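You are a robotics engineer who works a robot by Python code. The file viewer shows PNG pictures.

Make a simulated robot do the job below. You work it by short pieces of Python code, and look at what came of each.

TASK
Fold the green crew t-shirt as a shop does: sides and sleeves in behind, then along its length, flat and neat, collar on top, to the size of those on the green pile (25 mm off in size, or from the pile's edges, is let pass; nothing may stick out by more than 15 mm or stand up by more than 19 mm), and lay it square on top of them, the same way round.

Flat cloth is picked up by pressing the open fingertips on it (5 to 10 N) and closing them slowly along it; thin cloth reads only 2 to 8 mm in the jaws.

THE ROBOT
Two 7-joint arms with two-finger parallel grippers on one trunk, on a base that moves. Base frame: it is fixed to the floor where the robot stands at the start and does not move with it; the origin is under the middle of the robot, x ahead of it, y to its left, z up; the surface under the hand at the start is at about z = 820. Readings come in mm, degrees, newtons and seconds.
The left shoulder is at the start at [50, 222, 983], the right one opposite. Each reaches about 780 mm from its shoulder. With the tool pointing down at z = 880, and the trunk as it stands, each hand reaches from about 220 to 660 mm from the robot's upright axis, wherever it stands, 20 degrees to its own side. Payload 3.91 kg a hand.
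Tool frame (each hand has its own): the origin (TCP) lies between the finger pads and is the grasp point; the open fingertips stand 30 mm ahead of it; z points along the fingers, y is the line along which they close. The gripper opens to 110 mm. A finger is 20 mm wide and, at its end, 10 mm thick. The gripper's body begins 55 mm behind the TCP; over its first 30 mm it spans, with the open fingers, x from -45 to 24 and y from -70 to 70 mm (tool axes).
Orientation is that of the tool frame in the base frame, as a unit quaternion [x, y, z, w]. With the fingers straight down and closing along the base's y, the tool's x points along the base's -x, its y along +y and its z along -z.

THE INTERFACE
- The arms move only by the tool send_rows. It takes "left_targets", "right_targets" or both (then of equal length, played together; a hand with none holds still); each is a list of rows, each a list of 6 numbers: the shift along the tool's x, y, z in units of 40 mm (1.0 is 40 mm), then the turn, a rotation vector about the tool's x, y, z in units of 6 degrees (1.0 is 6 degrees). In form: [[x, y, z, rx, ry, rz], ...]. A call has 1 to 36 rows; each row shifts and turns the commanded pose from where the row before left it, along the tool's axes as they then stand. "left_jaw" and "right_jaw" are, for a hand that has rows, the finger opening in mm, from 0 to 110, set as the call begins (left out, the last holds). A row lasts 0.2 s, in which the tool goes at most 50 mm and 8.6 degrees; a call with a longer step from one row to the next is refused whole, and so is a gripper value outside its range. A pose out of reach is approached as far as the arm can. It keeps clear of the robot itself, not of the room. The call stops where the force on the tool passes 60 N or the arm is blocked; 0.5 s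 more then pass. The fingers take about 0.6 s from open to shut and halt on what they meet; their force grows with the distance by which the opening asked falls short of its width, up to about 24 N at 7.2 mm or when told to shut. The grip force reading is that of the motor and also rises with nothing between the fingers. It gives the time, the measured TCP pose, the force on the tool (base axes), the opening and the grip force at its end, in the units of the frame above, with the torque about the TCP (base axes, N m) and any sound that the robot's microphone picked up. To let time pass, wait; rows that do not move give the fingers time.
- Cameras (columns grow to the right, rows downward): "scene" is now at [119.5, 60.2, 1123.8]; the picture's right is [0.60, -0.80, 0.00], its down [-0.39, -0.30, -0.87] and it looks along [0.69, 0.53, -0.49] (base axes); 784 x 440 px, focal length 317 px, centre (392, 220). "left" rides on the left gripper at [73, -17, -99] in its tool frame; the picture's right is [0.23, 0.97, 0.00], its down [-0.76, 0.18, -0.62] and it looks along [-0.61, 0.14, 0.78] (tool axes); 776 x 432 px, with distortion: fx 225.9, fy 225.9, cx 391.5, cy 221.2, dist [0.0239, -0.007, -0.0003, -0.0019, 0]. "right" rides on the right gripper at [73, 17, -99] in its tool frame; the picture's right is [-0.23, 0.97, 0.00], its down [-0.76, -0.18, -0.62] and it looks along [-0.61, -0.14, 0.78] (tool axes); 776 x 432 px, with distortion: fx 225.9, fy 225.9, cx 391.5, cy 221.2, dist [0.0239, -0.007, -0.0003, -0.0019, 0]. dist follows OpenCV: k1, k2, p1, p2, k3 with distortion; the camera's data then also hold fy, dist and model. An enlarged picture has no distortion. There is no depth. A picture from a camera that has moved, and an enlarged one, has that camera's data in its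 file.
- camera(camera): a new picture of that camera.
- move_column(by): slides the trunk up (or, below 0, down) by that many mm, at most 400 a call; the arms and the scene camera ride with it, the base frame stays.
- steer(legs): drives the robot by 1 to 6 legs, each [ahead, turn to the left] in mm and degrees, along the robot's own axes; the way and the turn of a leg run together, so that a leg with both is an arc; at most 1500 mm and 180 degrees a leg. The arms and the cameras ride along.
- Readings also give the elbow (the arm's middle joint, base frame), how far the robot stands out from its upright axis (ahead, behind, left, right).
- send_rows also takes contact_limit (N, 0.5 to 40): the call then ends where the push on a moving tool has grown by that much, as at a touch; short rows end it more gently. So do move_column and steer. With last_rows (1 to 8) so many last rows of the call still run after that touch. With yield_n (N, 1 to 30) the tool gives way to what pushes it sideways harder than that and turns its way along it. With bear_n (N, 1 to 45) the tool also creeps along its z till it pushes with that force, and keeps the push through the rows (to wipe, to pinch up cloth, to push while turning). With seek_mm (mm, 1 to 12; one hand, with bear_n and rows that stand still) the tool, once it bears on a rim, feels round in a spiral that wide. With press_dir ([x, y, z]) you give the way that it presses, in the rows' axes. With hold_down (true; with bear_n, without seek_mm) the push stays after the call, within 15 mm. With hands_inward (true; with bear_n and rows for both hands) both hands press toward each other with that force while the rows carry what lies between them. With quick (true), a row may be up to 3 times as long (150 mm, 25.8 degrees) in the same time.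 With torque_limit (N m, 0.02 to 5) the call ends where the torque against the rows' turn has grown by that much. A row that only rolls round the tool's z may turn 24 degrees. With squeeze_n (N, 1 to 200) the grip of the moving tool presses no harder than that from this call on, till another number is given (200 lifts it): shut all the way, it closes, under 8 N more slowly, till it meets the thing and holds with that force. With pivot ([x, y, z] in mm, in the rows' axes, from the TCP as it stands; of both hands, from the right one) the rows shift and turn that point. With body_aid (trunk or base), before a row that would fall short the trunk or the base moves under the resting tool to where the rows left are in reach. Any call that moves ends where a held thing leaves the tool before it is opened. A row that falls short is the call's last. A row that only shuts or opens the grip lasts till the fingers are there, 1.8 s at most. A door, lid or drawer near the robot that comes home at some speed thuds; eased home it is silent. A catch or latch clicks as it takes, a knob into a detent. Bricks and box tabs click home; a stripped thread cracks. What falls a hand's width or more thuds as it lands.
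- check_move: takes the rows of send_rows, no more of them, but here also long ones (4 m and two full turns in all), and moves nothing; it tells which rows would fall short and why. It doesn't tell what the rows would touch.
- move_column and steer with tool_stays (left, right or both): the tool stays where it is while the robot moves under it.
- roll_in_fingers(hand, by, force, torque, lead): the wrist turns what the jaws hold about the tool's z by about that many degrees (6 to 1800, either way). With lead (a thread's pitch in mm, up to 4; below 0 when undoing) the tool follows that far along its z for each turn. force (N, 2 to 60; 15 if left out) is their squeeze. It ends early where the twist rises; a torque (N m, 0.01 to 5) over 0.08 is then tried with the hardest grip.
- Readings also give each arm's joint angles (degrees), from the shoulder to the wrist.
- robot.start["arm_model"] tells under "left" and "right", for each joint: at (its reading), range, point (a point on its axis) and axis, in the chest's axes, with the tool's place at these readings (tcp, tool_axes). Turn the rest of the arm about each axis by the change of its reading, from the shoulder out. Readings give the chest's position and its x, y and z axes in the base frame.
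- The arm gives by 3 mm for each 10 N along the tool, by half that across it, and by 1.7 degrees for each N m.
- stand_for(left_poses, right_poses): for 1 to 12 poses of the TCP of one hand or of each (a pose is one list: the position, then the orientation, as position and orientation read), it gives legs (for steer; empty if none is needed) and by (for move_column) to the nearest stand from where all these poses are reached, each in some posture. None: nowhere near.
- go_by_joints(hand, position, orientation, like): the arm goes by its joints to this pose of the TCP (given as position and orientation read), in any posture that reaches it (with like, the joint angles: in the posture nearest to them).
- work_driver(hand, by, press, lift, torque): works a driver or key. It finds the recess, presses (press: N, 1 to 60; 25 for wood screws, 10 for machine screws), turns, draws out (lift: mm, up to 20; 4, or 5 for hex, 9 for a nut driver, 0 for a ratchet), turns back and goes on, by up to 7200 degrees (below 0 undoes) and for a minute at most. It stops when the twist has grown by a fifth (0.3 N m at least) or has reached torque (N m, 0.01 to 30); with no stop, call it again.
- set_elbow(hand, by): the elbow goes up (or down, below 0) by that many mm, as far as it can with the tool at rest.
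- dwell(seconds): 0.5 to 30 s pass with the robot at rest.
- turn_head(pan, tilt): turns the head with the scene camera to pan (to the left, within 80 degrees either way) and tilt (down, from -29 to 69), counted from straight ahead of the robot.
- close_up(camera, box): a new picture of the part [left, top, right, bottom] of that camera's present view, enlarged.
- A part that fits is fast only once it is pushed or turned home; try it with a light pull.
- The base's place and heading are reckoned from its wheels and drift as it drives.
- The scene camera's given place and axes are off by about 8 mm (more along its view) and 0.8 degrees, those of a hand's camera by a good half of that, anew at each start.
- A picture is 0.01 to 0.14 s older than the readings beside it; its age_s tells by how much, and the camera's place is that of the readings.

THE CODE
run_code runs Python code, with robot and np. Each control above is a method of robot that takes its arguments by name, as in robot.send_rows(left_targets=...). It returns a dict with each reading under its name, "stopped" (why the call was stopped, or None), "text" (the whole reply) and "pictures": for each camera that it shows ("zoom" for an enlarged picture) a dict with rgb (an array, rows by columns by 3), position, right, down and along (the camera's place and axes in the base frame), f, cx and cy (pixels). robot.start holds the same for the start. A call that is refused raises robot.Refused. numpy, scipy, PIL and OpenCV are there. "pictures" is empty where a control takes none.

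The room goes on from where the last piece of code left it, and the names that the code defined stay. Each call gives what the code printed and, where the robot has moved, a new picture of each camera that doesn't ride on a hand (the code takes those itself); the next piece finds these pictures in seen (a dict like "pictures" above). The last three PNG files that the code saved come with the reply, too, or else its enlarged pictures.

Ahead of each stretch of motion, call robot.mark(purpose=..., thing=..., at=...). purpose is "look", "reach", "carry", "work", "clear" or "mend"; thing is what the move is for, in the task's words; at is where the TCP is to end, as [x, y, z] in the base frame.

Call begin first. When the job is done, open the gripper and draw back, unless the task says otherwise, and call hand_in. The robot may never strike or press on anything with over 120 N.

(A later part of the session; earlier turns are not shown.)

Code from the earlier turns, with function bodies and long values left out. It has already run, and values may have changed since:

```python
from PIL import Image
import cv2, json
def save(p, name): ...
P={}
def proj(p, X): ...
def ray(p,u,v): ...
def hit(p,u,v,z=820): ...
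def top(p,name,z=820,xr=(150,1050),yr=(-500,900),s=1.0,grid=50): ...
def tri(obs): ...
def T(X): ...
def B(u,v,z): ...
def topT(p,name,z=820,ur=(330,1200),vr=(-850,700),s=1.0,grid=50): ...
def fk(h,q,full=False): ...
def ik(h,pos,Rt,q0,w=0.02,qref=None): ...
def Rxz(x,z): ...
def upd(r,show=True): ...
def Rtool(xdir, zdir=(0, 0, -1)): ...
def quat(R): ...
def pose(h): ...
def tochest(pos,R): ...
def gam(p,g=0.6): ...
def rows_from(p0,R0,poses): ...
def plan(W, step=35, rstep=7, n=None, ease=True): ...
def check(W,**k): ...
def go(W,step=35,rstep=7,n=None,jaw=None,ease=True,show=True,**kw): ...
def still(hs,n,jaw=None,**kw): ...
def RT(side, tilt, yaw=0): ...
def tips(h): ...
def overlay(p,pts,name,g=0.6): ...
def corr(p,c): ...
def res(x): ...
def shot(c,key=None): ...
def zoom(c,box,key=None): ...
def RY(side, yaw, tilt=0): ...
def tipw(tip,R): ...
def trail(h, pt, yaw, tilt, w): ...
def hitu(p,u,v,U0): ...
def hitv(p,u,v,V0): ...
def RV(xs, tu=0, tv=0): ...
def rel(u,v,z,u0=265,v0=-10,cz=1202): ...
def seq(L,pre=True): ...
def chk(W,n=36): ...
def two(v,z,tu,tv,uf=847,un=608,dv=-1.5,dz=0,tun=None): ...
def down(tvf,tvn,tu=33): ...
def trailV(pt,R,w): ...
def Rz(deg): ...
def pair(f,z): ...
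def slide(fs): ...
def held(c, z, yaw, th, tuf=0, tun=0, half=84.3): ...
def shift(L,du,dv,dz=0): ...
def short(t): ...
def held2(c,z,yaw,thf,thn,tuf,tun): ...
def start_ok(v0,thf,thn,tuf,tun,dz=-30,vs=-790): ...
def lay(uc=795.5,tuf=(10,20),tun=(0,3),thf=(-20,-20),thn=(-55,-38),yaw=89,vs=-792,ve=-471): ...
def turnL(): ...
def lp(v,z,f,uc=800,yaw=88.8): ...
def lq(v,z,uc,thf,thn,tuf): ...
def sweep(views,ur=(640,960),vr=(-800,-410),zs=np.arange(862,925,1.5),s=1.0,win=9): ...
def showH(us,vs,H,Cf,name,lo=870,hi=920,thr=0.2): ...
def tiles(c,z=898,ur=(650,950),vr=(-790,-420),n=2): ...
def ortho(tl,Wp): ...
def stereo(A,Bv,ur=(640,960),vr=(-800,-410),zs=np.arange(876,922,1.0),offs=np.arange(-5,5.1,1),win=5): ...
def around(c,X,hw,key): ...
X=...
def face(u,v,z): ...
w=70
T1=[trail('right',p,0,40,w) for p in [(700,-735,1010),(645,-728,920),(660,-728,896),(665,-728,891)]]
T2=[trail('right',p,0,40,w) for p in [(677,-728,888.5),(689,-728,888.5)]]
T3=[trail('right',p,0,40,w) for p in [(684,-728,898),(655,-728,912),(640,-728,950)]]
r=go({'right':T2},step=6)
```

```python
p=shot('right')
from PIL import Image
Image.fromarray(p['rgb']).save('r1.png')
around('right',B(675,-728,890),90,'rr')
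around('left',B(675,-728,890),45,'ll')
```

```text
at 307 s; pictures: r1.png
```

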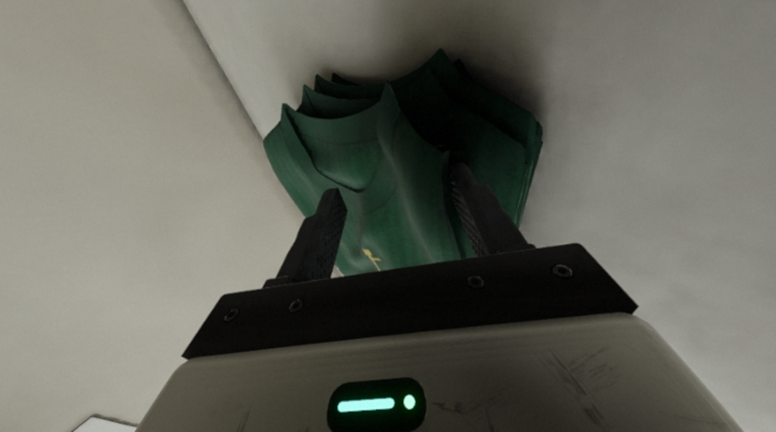

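```python
W=T3+[(B(760,-725,1070),RV(1,6,0)),(B(843.4,-741.5,1105.4),RV(1,4,0))]
robot.mark(purpose='clear',thing='green crew t-shirt',at=[float(x) for x in W[-1][0]])
print(short(chk({'right':W})) if False else '')
r=go({'right':W},step=26,jaw=110)
pz=zoom('scene',[270,100,550,275],'sz')
p=shot('right','rv')
topT(p,'t1.png',z=890,ur=(620,1000),vr=(-860,-370),s=2,grid=20)
```

```text
t 312.2 stopped: None
  left [ 679.9 -280.1 1060. ] F [ 0.6 -0.4 -1.7] w 109.8 g 0.1 q [ 92.2  60.6 -79.6 108.6 110.9 -82.   49.6]
  right [ 843.5 -741.8 1105.5] F [-2.   2.4 -1.6] w 110.0 g 0.1 q [ 105.    30.7  -92.2   52.8   95.7  -98.5 -158.2]
  robot [ 260.3 -466.5] -0.8 chest z 1163.8
at 312 s; pictures: scene, t1.png
```

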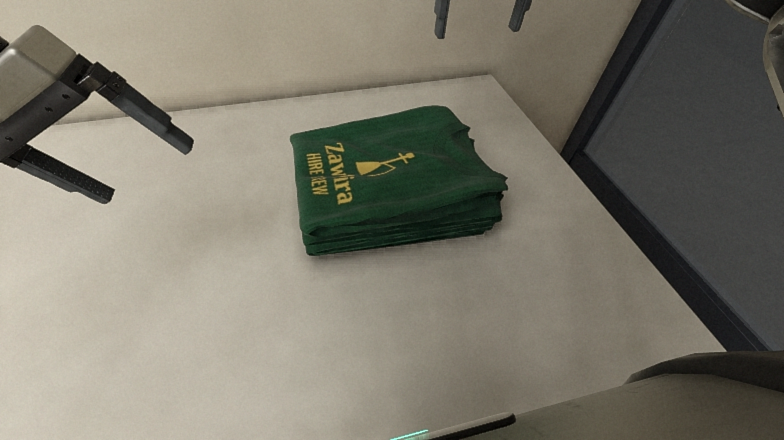

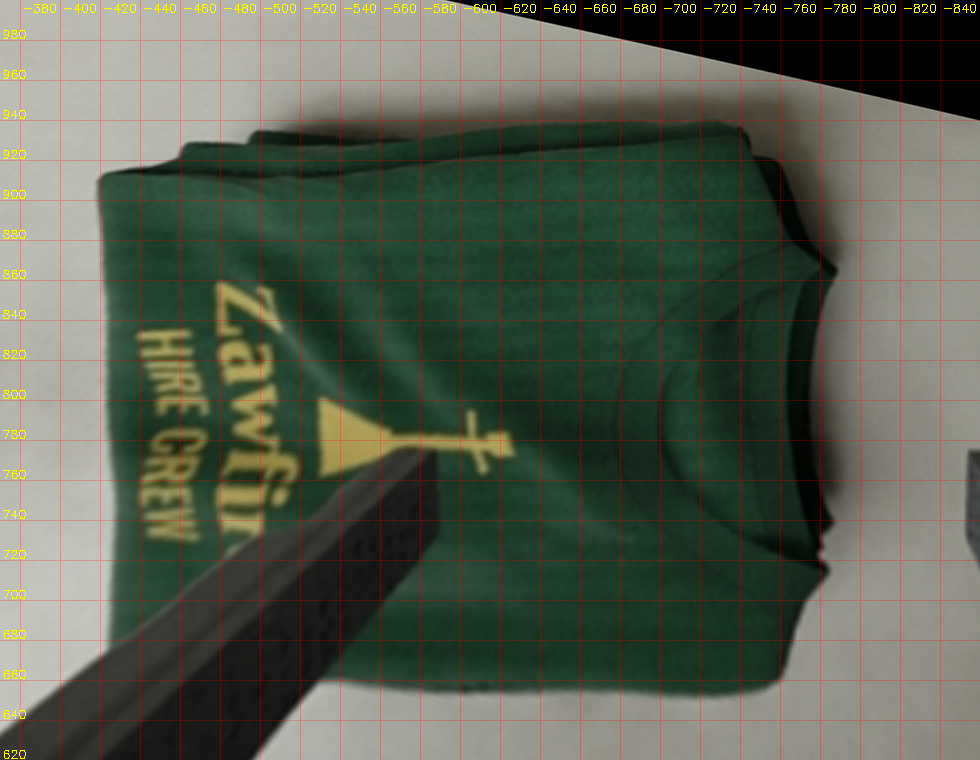

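```python
Image.fromarray(P['sz']['rgb']).save('s1.png')
pz=zoom('scene',[400,160,530,245],'sz2')
Image.fromarray(pz['rgb']).save('s2.png')
pl=shot('left','lv')
Image.fromarray(pl['rgb']).save('l1.png')
```

```text
at 312 s; pictures: s1.png, s2.png, l1.png
```

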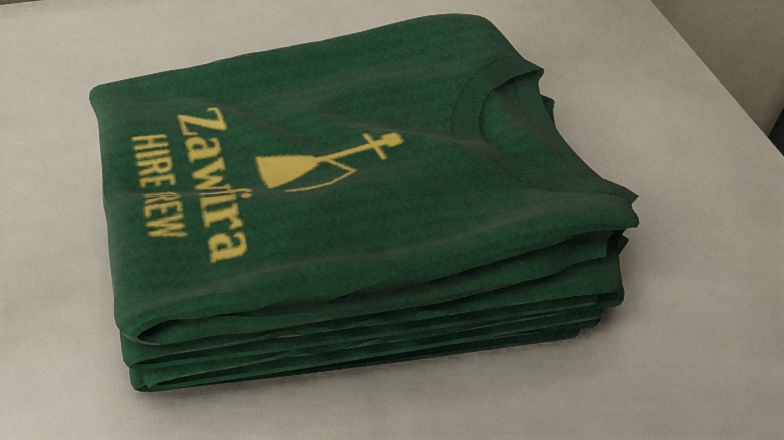

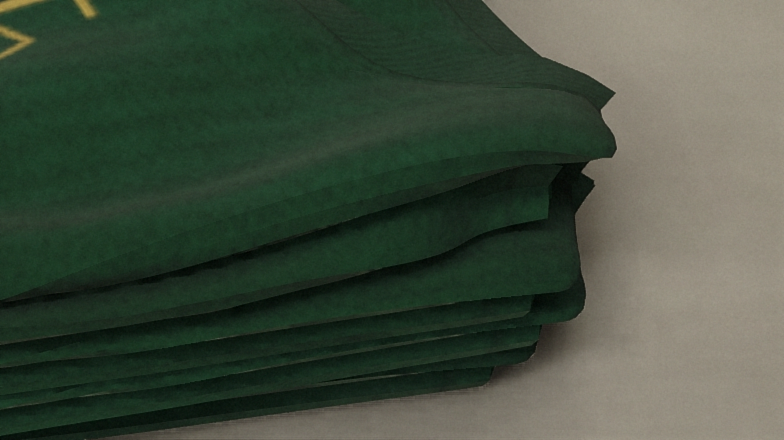

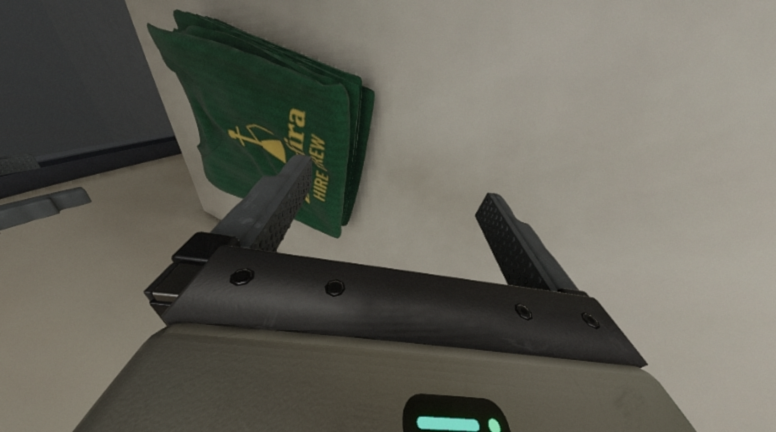

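```python
TS=tiles('scene');TL=tiles('left');TR=tiles('right')
us,vs,H,Cf=stereo(TS,TR,zs=np.arange(876,935,1.0),offs=np.arange(-3,3.1,1))
showH(us,vs,H,Cf,'h1.png',lo=875,hi=930)
us,vs,H2,Cf2=stereo(TS,TL,zs=np.arange(876,935,1.0),offs=np.arange(-2,2.1,1))
showH(us,vs,H2,Cf2,'h2.png',lo=875,hi=930)
pl=around('left',B(690,-745,900),55,'ll')
Image.fromarray(gam(pl)).save('l1.png')
```

```text
[30. 35. 34. 32. 28. 29. 28.]
[32. 37. 41. 33. 29.]
at 312 s; pictures: h1.png, h2.png, l1.png
```

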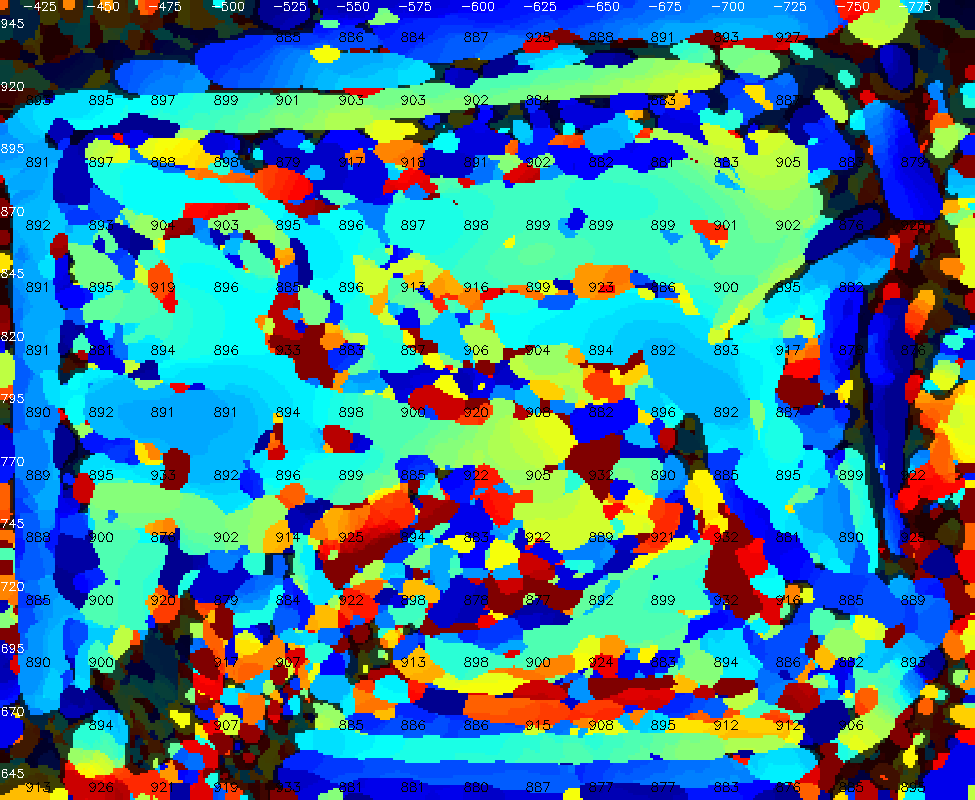

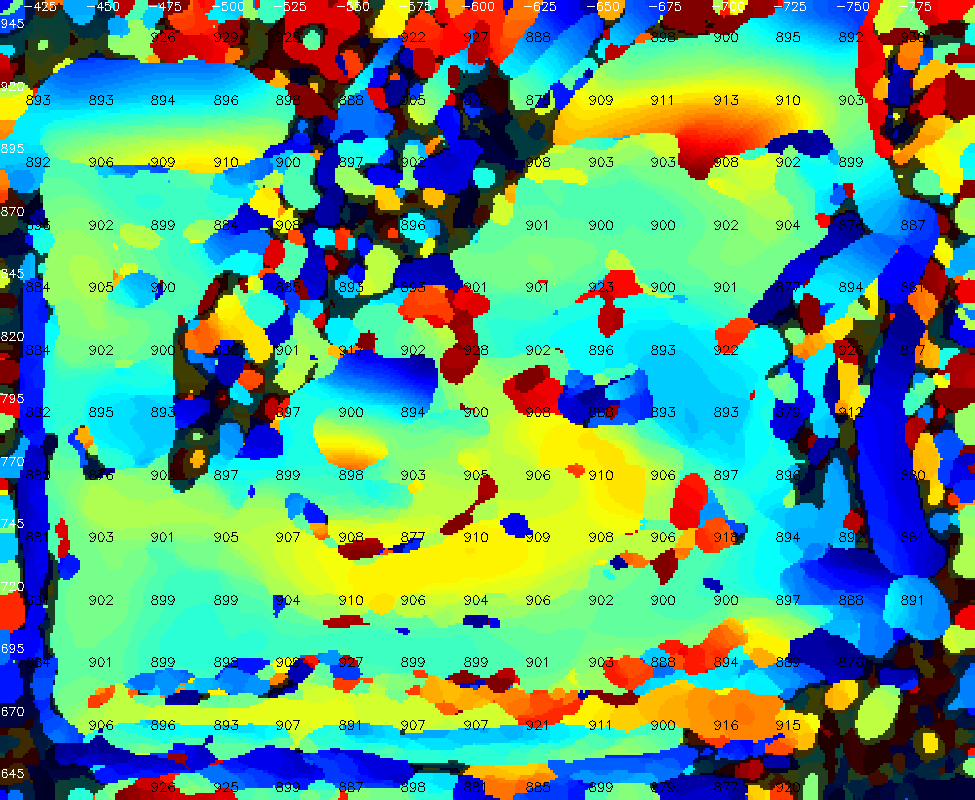

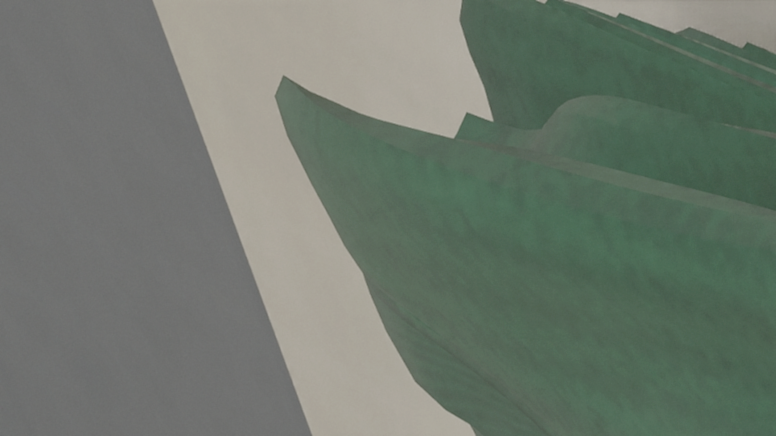

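```python
pr=around('right',B(690,-745,900),60,'rr')
Image.fromarray(gam(pr)).save('r1.png')
Image.fromarray(gam(P['sz2'])).save('s2.png')
for a,b in [((283,76),(613,157)),((283,76),(616,150)),((276,96),(616,147)),((466,113),(548,218))]:
    X,e=tri([(P['ll'],*a),(P['sz2'],*b)]);print(T(X),e,proj(P['rr'],X))
```

```text
[ 668.3 -757.9  904.9] [0.3 0.3] [453.  287.3]
[ 669.1 -759.   905.4] [1.5 1.5] [456.7 285.4]
[ 671.9 -760.6  905.8] [0.1 0.1] [461.5 277. ]
[ 668.9 -743.2  880.2] [0.1 0.1] [390.2 239.8]
at 312 s; pictures: r1.png, s2.png
```

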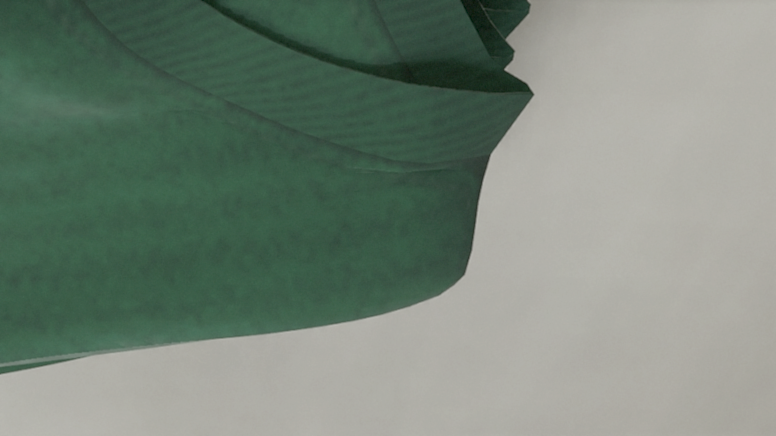

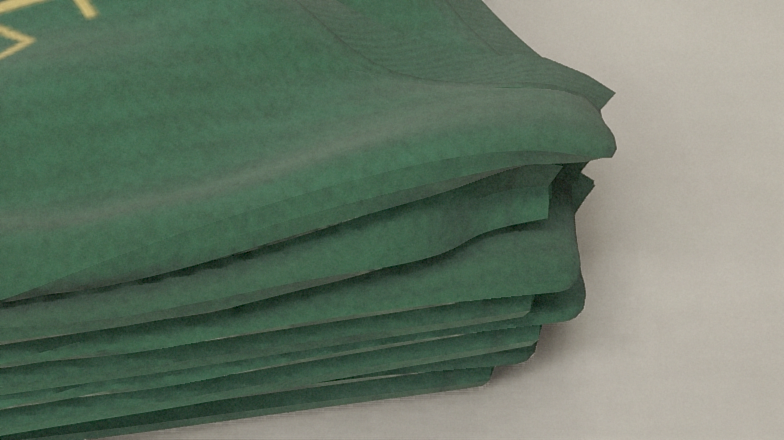

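```python
ur=(645,765);vr=(-780,-640)
A1=tiles('scene',z=900,ur=ur,vr=vr,n=2);A2=tiles('left',z=900,ur=ur,vr=vr,n=2);A3=tiles('right',z=900,ur=ur,vr=vr,n=2)
for k,t in (('s',A1),('l',A2),('r',A3)): print(k,T(t[0]['position']),[round(float(x['f'])) for x in t])
def showH2(us,vs,H,Cf,name,lo=880,hi=925,thr=0.2,s=6):
    im=cv2.applyColorMap(np.clip((H-lo)/(hi-lo)*255,0,255).astype(np.uint8),cv2.COLORMAP_JET)[...,::-1].copy()
    im[Cf<thr]//=4
    im=cv2.resize(im,None,fx=s,fy=s,interpolation=cv2.INTER_NEAREST)
    for i in range(5,len(us),8):
        for j in range(10,len(vs),10):
            if Cf[i,j]>=thr: cv2.putText(im,'%d'%H[i,j],(int(j*s)-12,int(i*s)+4),0,0.42,(0,0,0),1)
        cv2.putText(im,'%d'%us[i],(0,int(i*s)+4),0,0.4,(255,255,255),1)
    for j in range(10,len(vs),10): cv2.putText(im,'%d'%vs[j],(int(j*s)-15,10),0,0.4,(255,255,255),1)
    Image.fromarray(im).save(name)
us,vs,H,Cf=stereo(A1,A3,ur=ur,vr=vr,zs=np.arange(884,926,1.0),offs=np.arange(-2.5,-0.4,1),win=4);showH2(us,vs,H,Cf,'h1.png')
us,vs,H2,Cf2=stereo(A1,A2,ur=ur,vr=vr,zs=np.arange(884,926,1.0),offs=np.arange(-1,1.1,1),win=4);showH2(us,vs,H2,Cf2,'h2.png')
us,vs,H3,Cf3=stereo(A2,A3,ur=ur,vr=vr,zs=np.arange(884,926,1.0),offs=np.arange(-3,3.1,1),win=4);showH2(us,vs,H3,Cf3,'h3.png')
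```

```text
s [ 366.9 -492.2 1276.7] [2182, 2148, 2289, 2252]
l [ 608.1 -259.  1156.3] [1494, 1269, 1493, 1447]
r [ 911.5 -757.4 1209.2] [1615, 1642, 1472, 1518]
[34. 36. 36.]
[43. 49. 38.]
[28. 29. 29. 34. 31. 29. 28.]
at 312 s; pictures: h1.png, h2.png, h3.png
```

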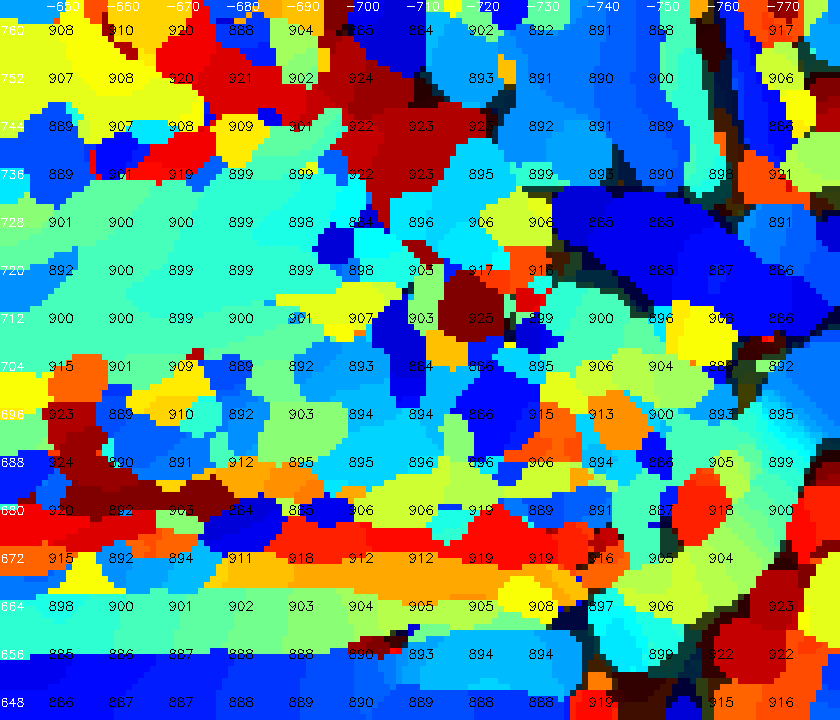

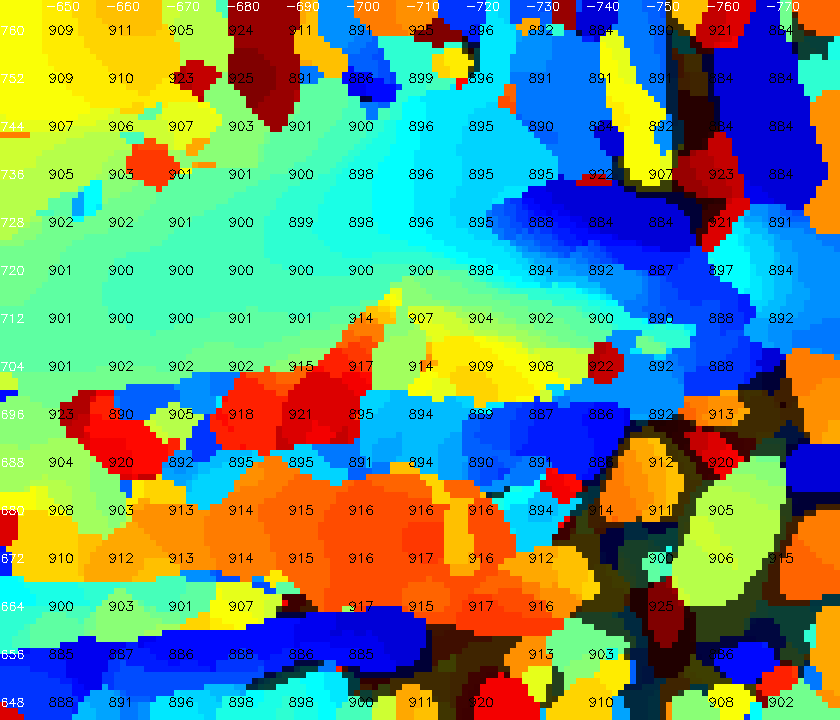

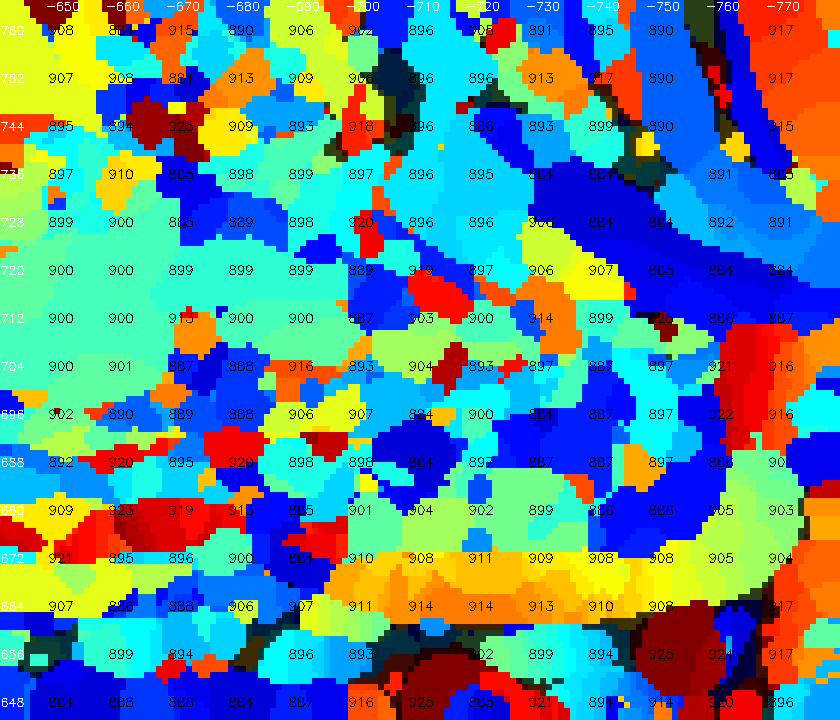

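```python
for a,b in [((540,128),(500,228)),((590,96),(430,258)),((455,138),(549,185)),((455,138),(561,167))]:
    X,e=tri([(P['ll'],*a),(P['sz2'],*b)]);print(T(X),e)
ur=(650,710);vr=(-770,-640)
us,vs,H2,Cf2=stereo(A1,A2,ur=(630,740),vr=(-780,-640),zs=np.arange(868,903,1.0),offs=np.array([0.]),win=3);showH2(us,vs,H2,Cf2,'h2.png',lo=868,hi=905)
```

```text
[ 668.9 -727.   877.1] [1.5 1.5]
[ 658.6 -697.4  883. ] [1. 1.]
[ 675.1 -744.5  885.3] [2.4 2.4]
[ 677.5 -749.   885.7] [5.5 5.5]
[36.]
at 312 s; pictures: h2.png
```

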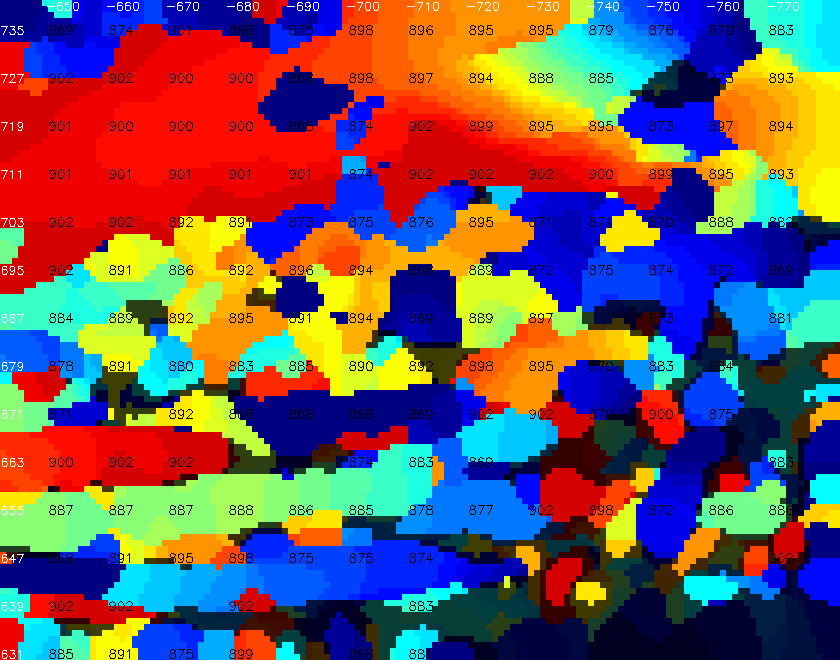

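```python
Rp=RV(1,0,0)
W=[tipw((745,-722,1010),RV(1,2,0)),tipw((688,-711,945),Rp),tipw((683,-710,922),Rp)]
W2=[tipw((683,-710,902),Rp)]
print(short(chk({'right':W+W2})))
robot.mark(purpose='reach',thing='green crew t-shirt',at=[float(x) for x in W[-1][0]])
r=go({'right':W},step=30,jaw=20)
robot.mark(purpose='work',thing='green crew t-shirt',at=[float(x) for x in W2[-1][0]])
r=go({'right':W2},step=5,contact_limit=8)
pz=zoom('scene',[400,160,530,245],'sz3');Image.fromarray(gam(pz)).save('s2.png')
pl=around('left',B(690,-745,900),55,'ll3');Image.fromarray(gam(pl)).save('l1.png')
```

```text
every row is in reach
t 314.7 stopped: None
  left [ 679.9 -280.  1059.9] F [ 0.9  0.1 -1.2] w 109.8 g 0.0 q [ 92.3  60.5 -79.6 108.6 111.  -82.1  49.7]
  right [ 683.2 -710.6  951.3] F [0.4 0.5 0.1] w 49.9 g 0.1 q [  94.1   54.6  -99.3  107.9   90.2  -83.8 -127.8]
  robot [ 260.4 -466.5] -0.8 chest z 1163.1
t 316.6 stopped: None
  left [ 679.8 -280.  1059.9] F [ 0.9  0.1 -1.1] w 109.8 g 0.0 q [ 92.3  60.5 -79.6 108.6 111.  -82.1  49.7]
  right [ 682.9 -710.3  932.4] F [-0.1  3.4 -1. ] w 19.9 g 0.0 q [  91.7   54.6  -99.9  107.7   88.3  -81.3 -127.8]
  robot [ 260.4 -466.5] -0.8 chest z 1163.1
at 317 s; pictures: scene, s2.png, l1.png
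```

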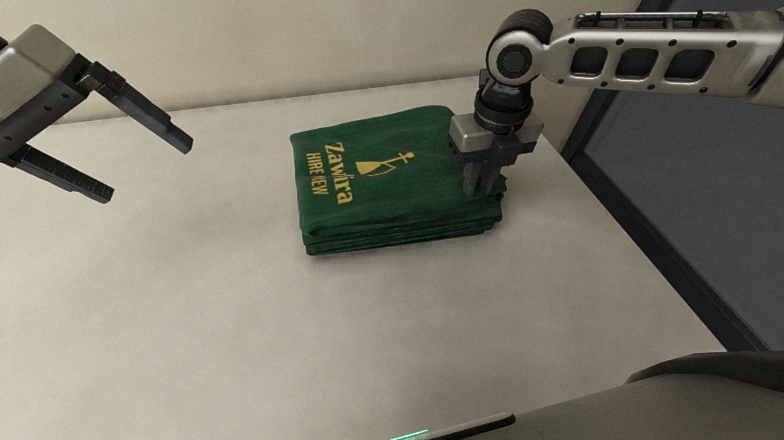

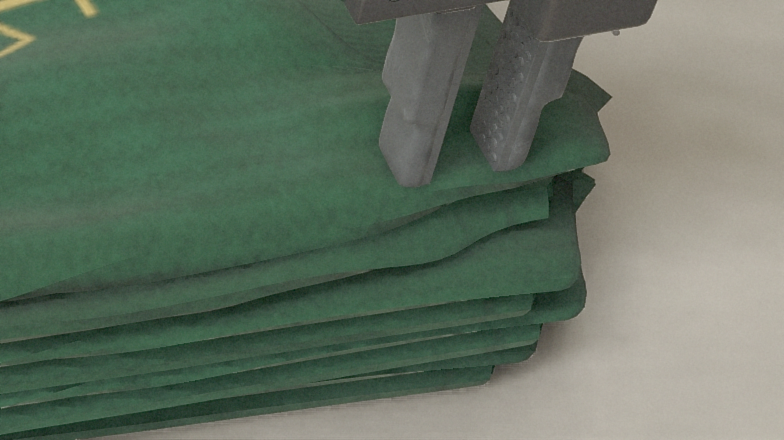

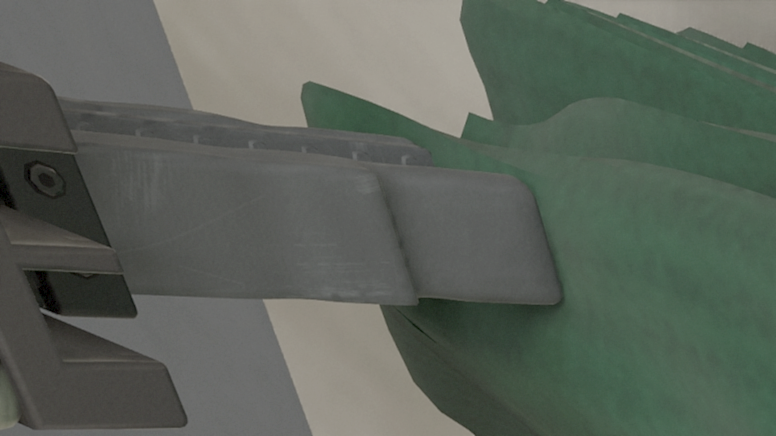

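```python
W2=[tipw((683,-710,889),Rp)]
robot.mark(purpose='work',thing='green crew t-shirt',at=[float(x) for x in W2[-1][0]])
r=go({'right':W2},step=3,contact_limit=6)
pz=zoom('scene',[400,160,530,245],'sz3');Image.fromarray(gam(pz)).save('s2.png')
pl=around('left',B(690,-745,900),55,'ll3');Image.fromarray(gam(pl)).save('l1.png')
```

```text
t 318.3 stopped: None
  left [ 679.8 -279.9 1059.9] F [ 0.9  0.1 -1.2] w 109.8 g 0.0 q [ 92.3  60.5 -79.6 108.6 111.  -82.1  49.7]
  right [ 682.9 -710.   920.2] F [-0.   1.2  3.2] w 20.0 g 0.4 q [  90.2   54.3 -100.4  107.3   87.   -79.9 -127.7]
  robot [ 260.4 -466.5] -0.8 chest z 1163.2
at 318 s; pictures: scene, s2.png, l1.png
```

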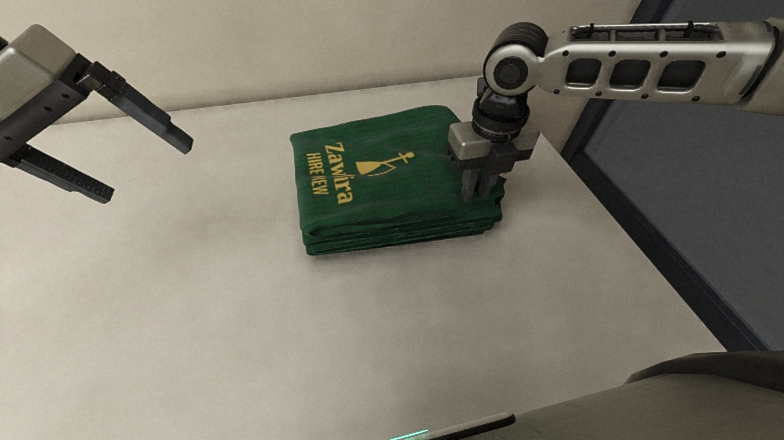

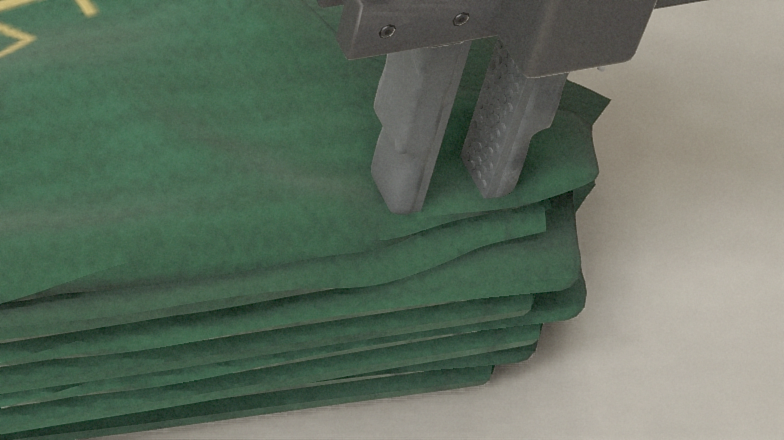

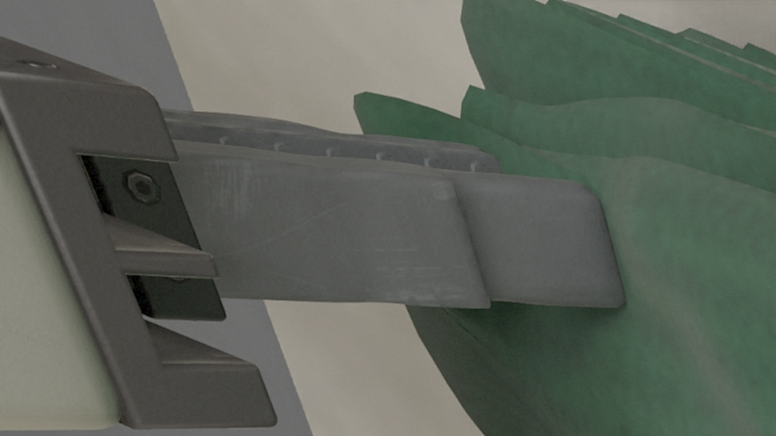

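```python
W=[tipw((683,-710,935),Rp)]
W3=[tipw((745,-722,1010),RV(1,2,0)),(B(843.4,-741.5,1105.4),RV(1,4,0))]
robot.mark(purpose='clear',thing='green crew t-shirt',at=[float(x) for x in W3[-1][0]])
r=go({'right':W},step=12,show=False)
r=go({'right':W3},step=30,jaw=110)
robot.dwell(seconds=1.0) if False else None
pz=zoom('scene',[400,160,530,245],'sz3');Image.fromarray(gam(pz)).save('s2.png')
pl=around('left',B(690,-745,900),55,'ll3');Image.fromarray(gam(pl)).save('l1.png')
topT(shot('right','rv'),'t1.png',z=895,ur=(620,1000),vr=(-860,-370),s=2,grid=20)
```

```text
t 322.3 stopped: None
  left [ 679.9 -280.1 1059.9] F [ 1.5 -0.1 -1.3] w 109.8 g 0.0 q [ 92.2  60.6 -79.6 108.6 110.9 -82.   49.6]
  right [ 843.4 -742.3 1106. ] F [-3.5  1.  -0.9] w 109.5 g 0.0 q [ 104.9   30.8  -91.8   52.9   95.5  -98.6 -158.5]
  robot [ 260.3 -466.5] -0.8 chest z 1164.0
at 322 s; pictures: scene, s2.png, l1.png, t1.png
```

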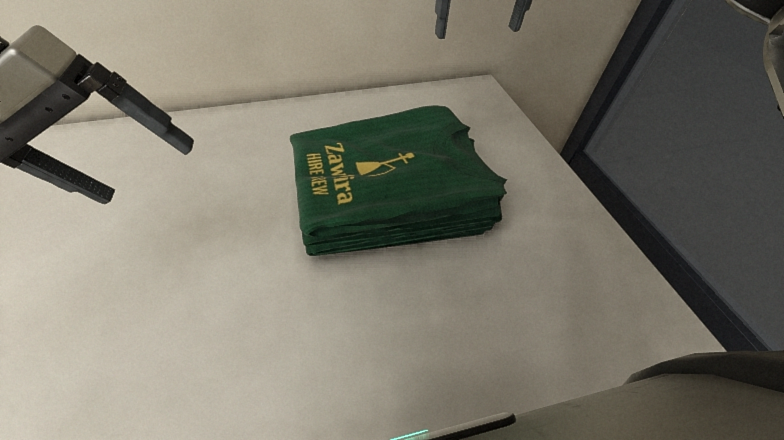

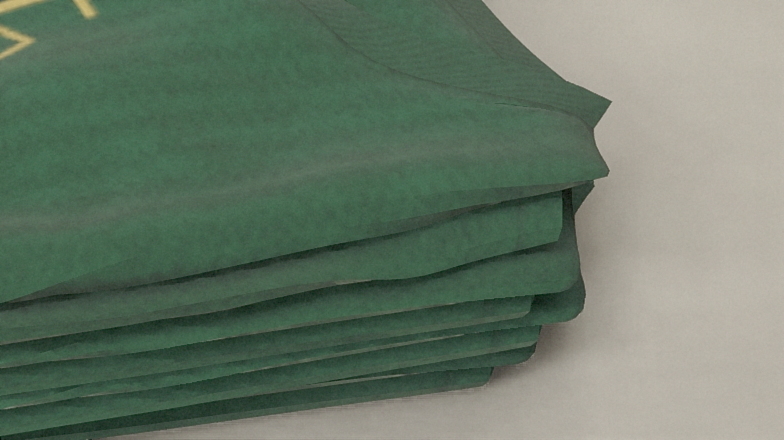

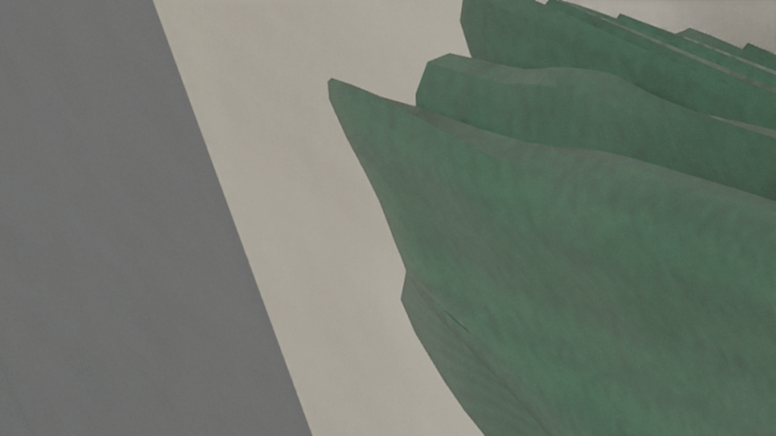

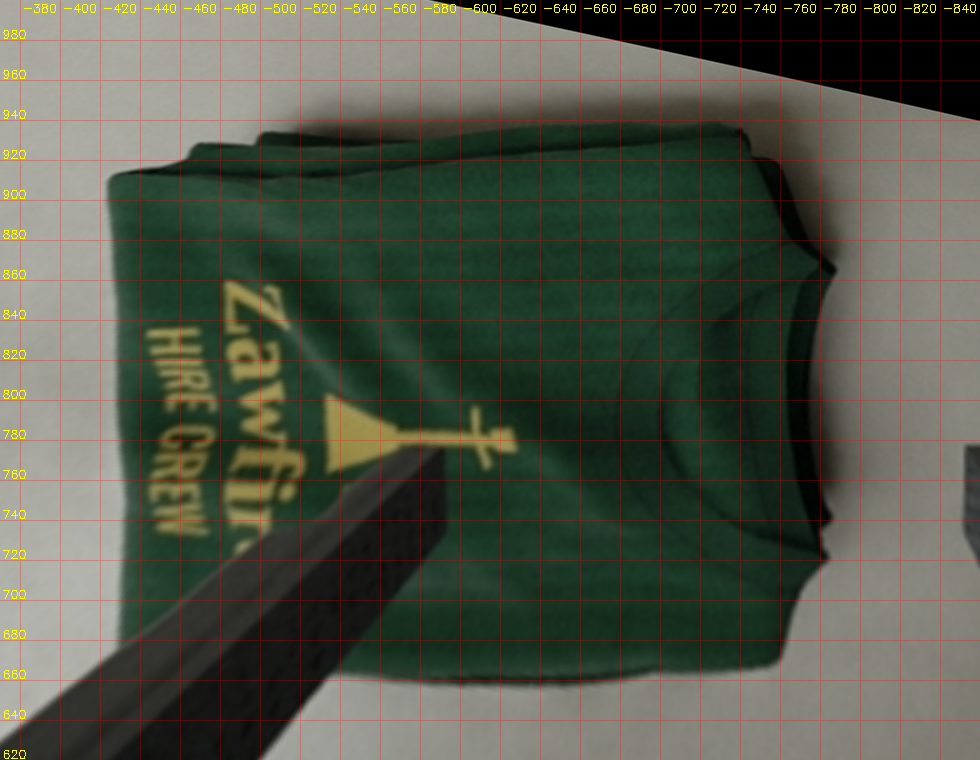

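```python
for nm,a,b in [('shoulder',(331,79),(608,177)),('hem corner',(449,54),(560,241)),('hem c2',(427,63),(562,225)),('bulge',(605,72),(410,277))]:
    X,e=tri([(P['ll3'],*a),(P['sz3'],*b)]);print(nm,T(X),e)
TS=tiles('scene');TL=tiles('left')
us,vs,H2,Cf2=stereo(TS,TL,zs=np.arange(876,930,1.0),offs=np.arange(-1,1.1,1))
showH(us,vs,H2,Cf2,'h2.png',lo=875,hi=930)
ur=(645,765);vr=(-780,-640)
A1=tiles('scene',z=900,ur=ur,vr=vr,n=2);A2=tiles('left',z=900,ur=ur,vr=vr,n=2)
us,vs,H2,Cf2=stereo(A1,A2,ur=ur,vr=vr,zs=np.arange(884,926,1.0),offs=np.arange(-1,1.1,1),win=4);showH2(us,vs,H2,Cf2,'h1.png')
pz=zoom('scene',[270,100,550,275],'sz');Image.fromarray(pz['rgb']).save('s1.png')
```

```text
shoulder [ 668.1 -758.9  896. ] [0.5 0.5]
hem corner [ 659.  -742.8  880.4] [0.1 0.1]
hem c2 [ 661.2 -743.1  885.2] [0.2 0.2]
bulge [ 653.  -688.4  883.9] [0.5 0.5]
[36. 41. 34.]
[37. 58. 46.]
at 322 s; pictures: h2.png, h1.png, s1.png
```

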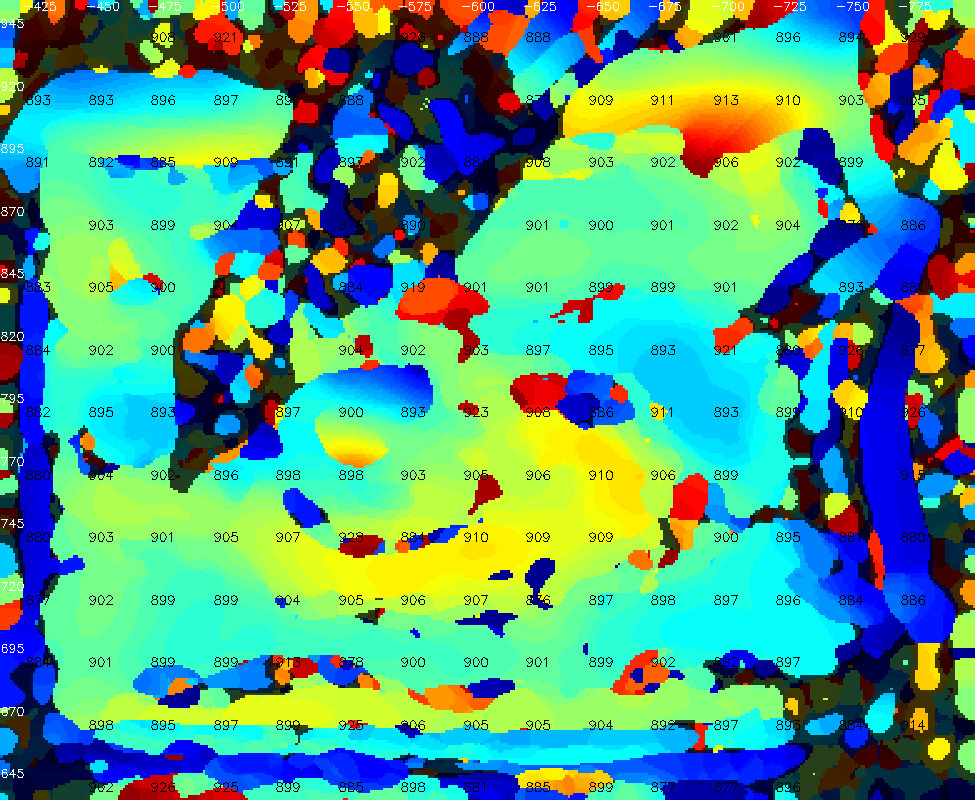

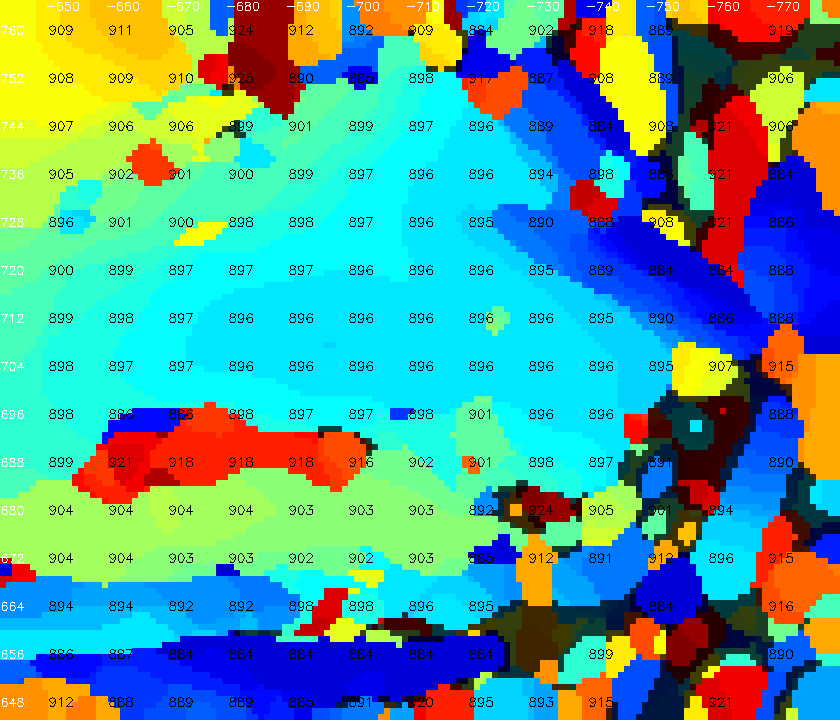

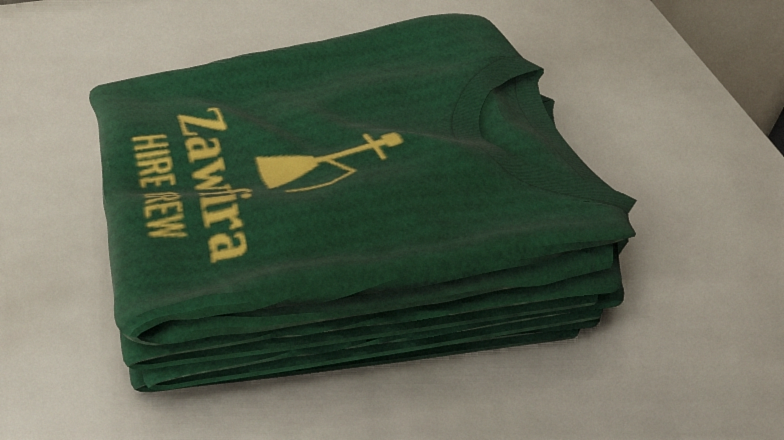

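Request:
hand_in()

```text
Handed in.
```

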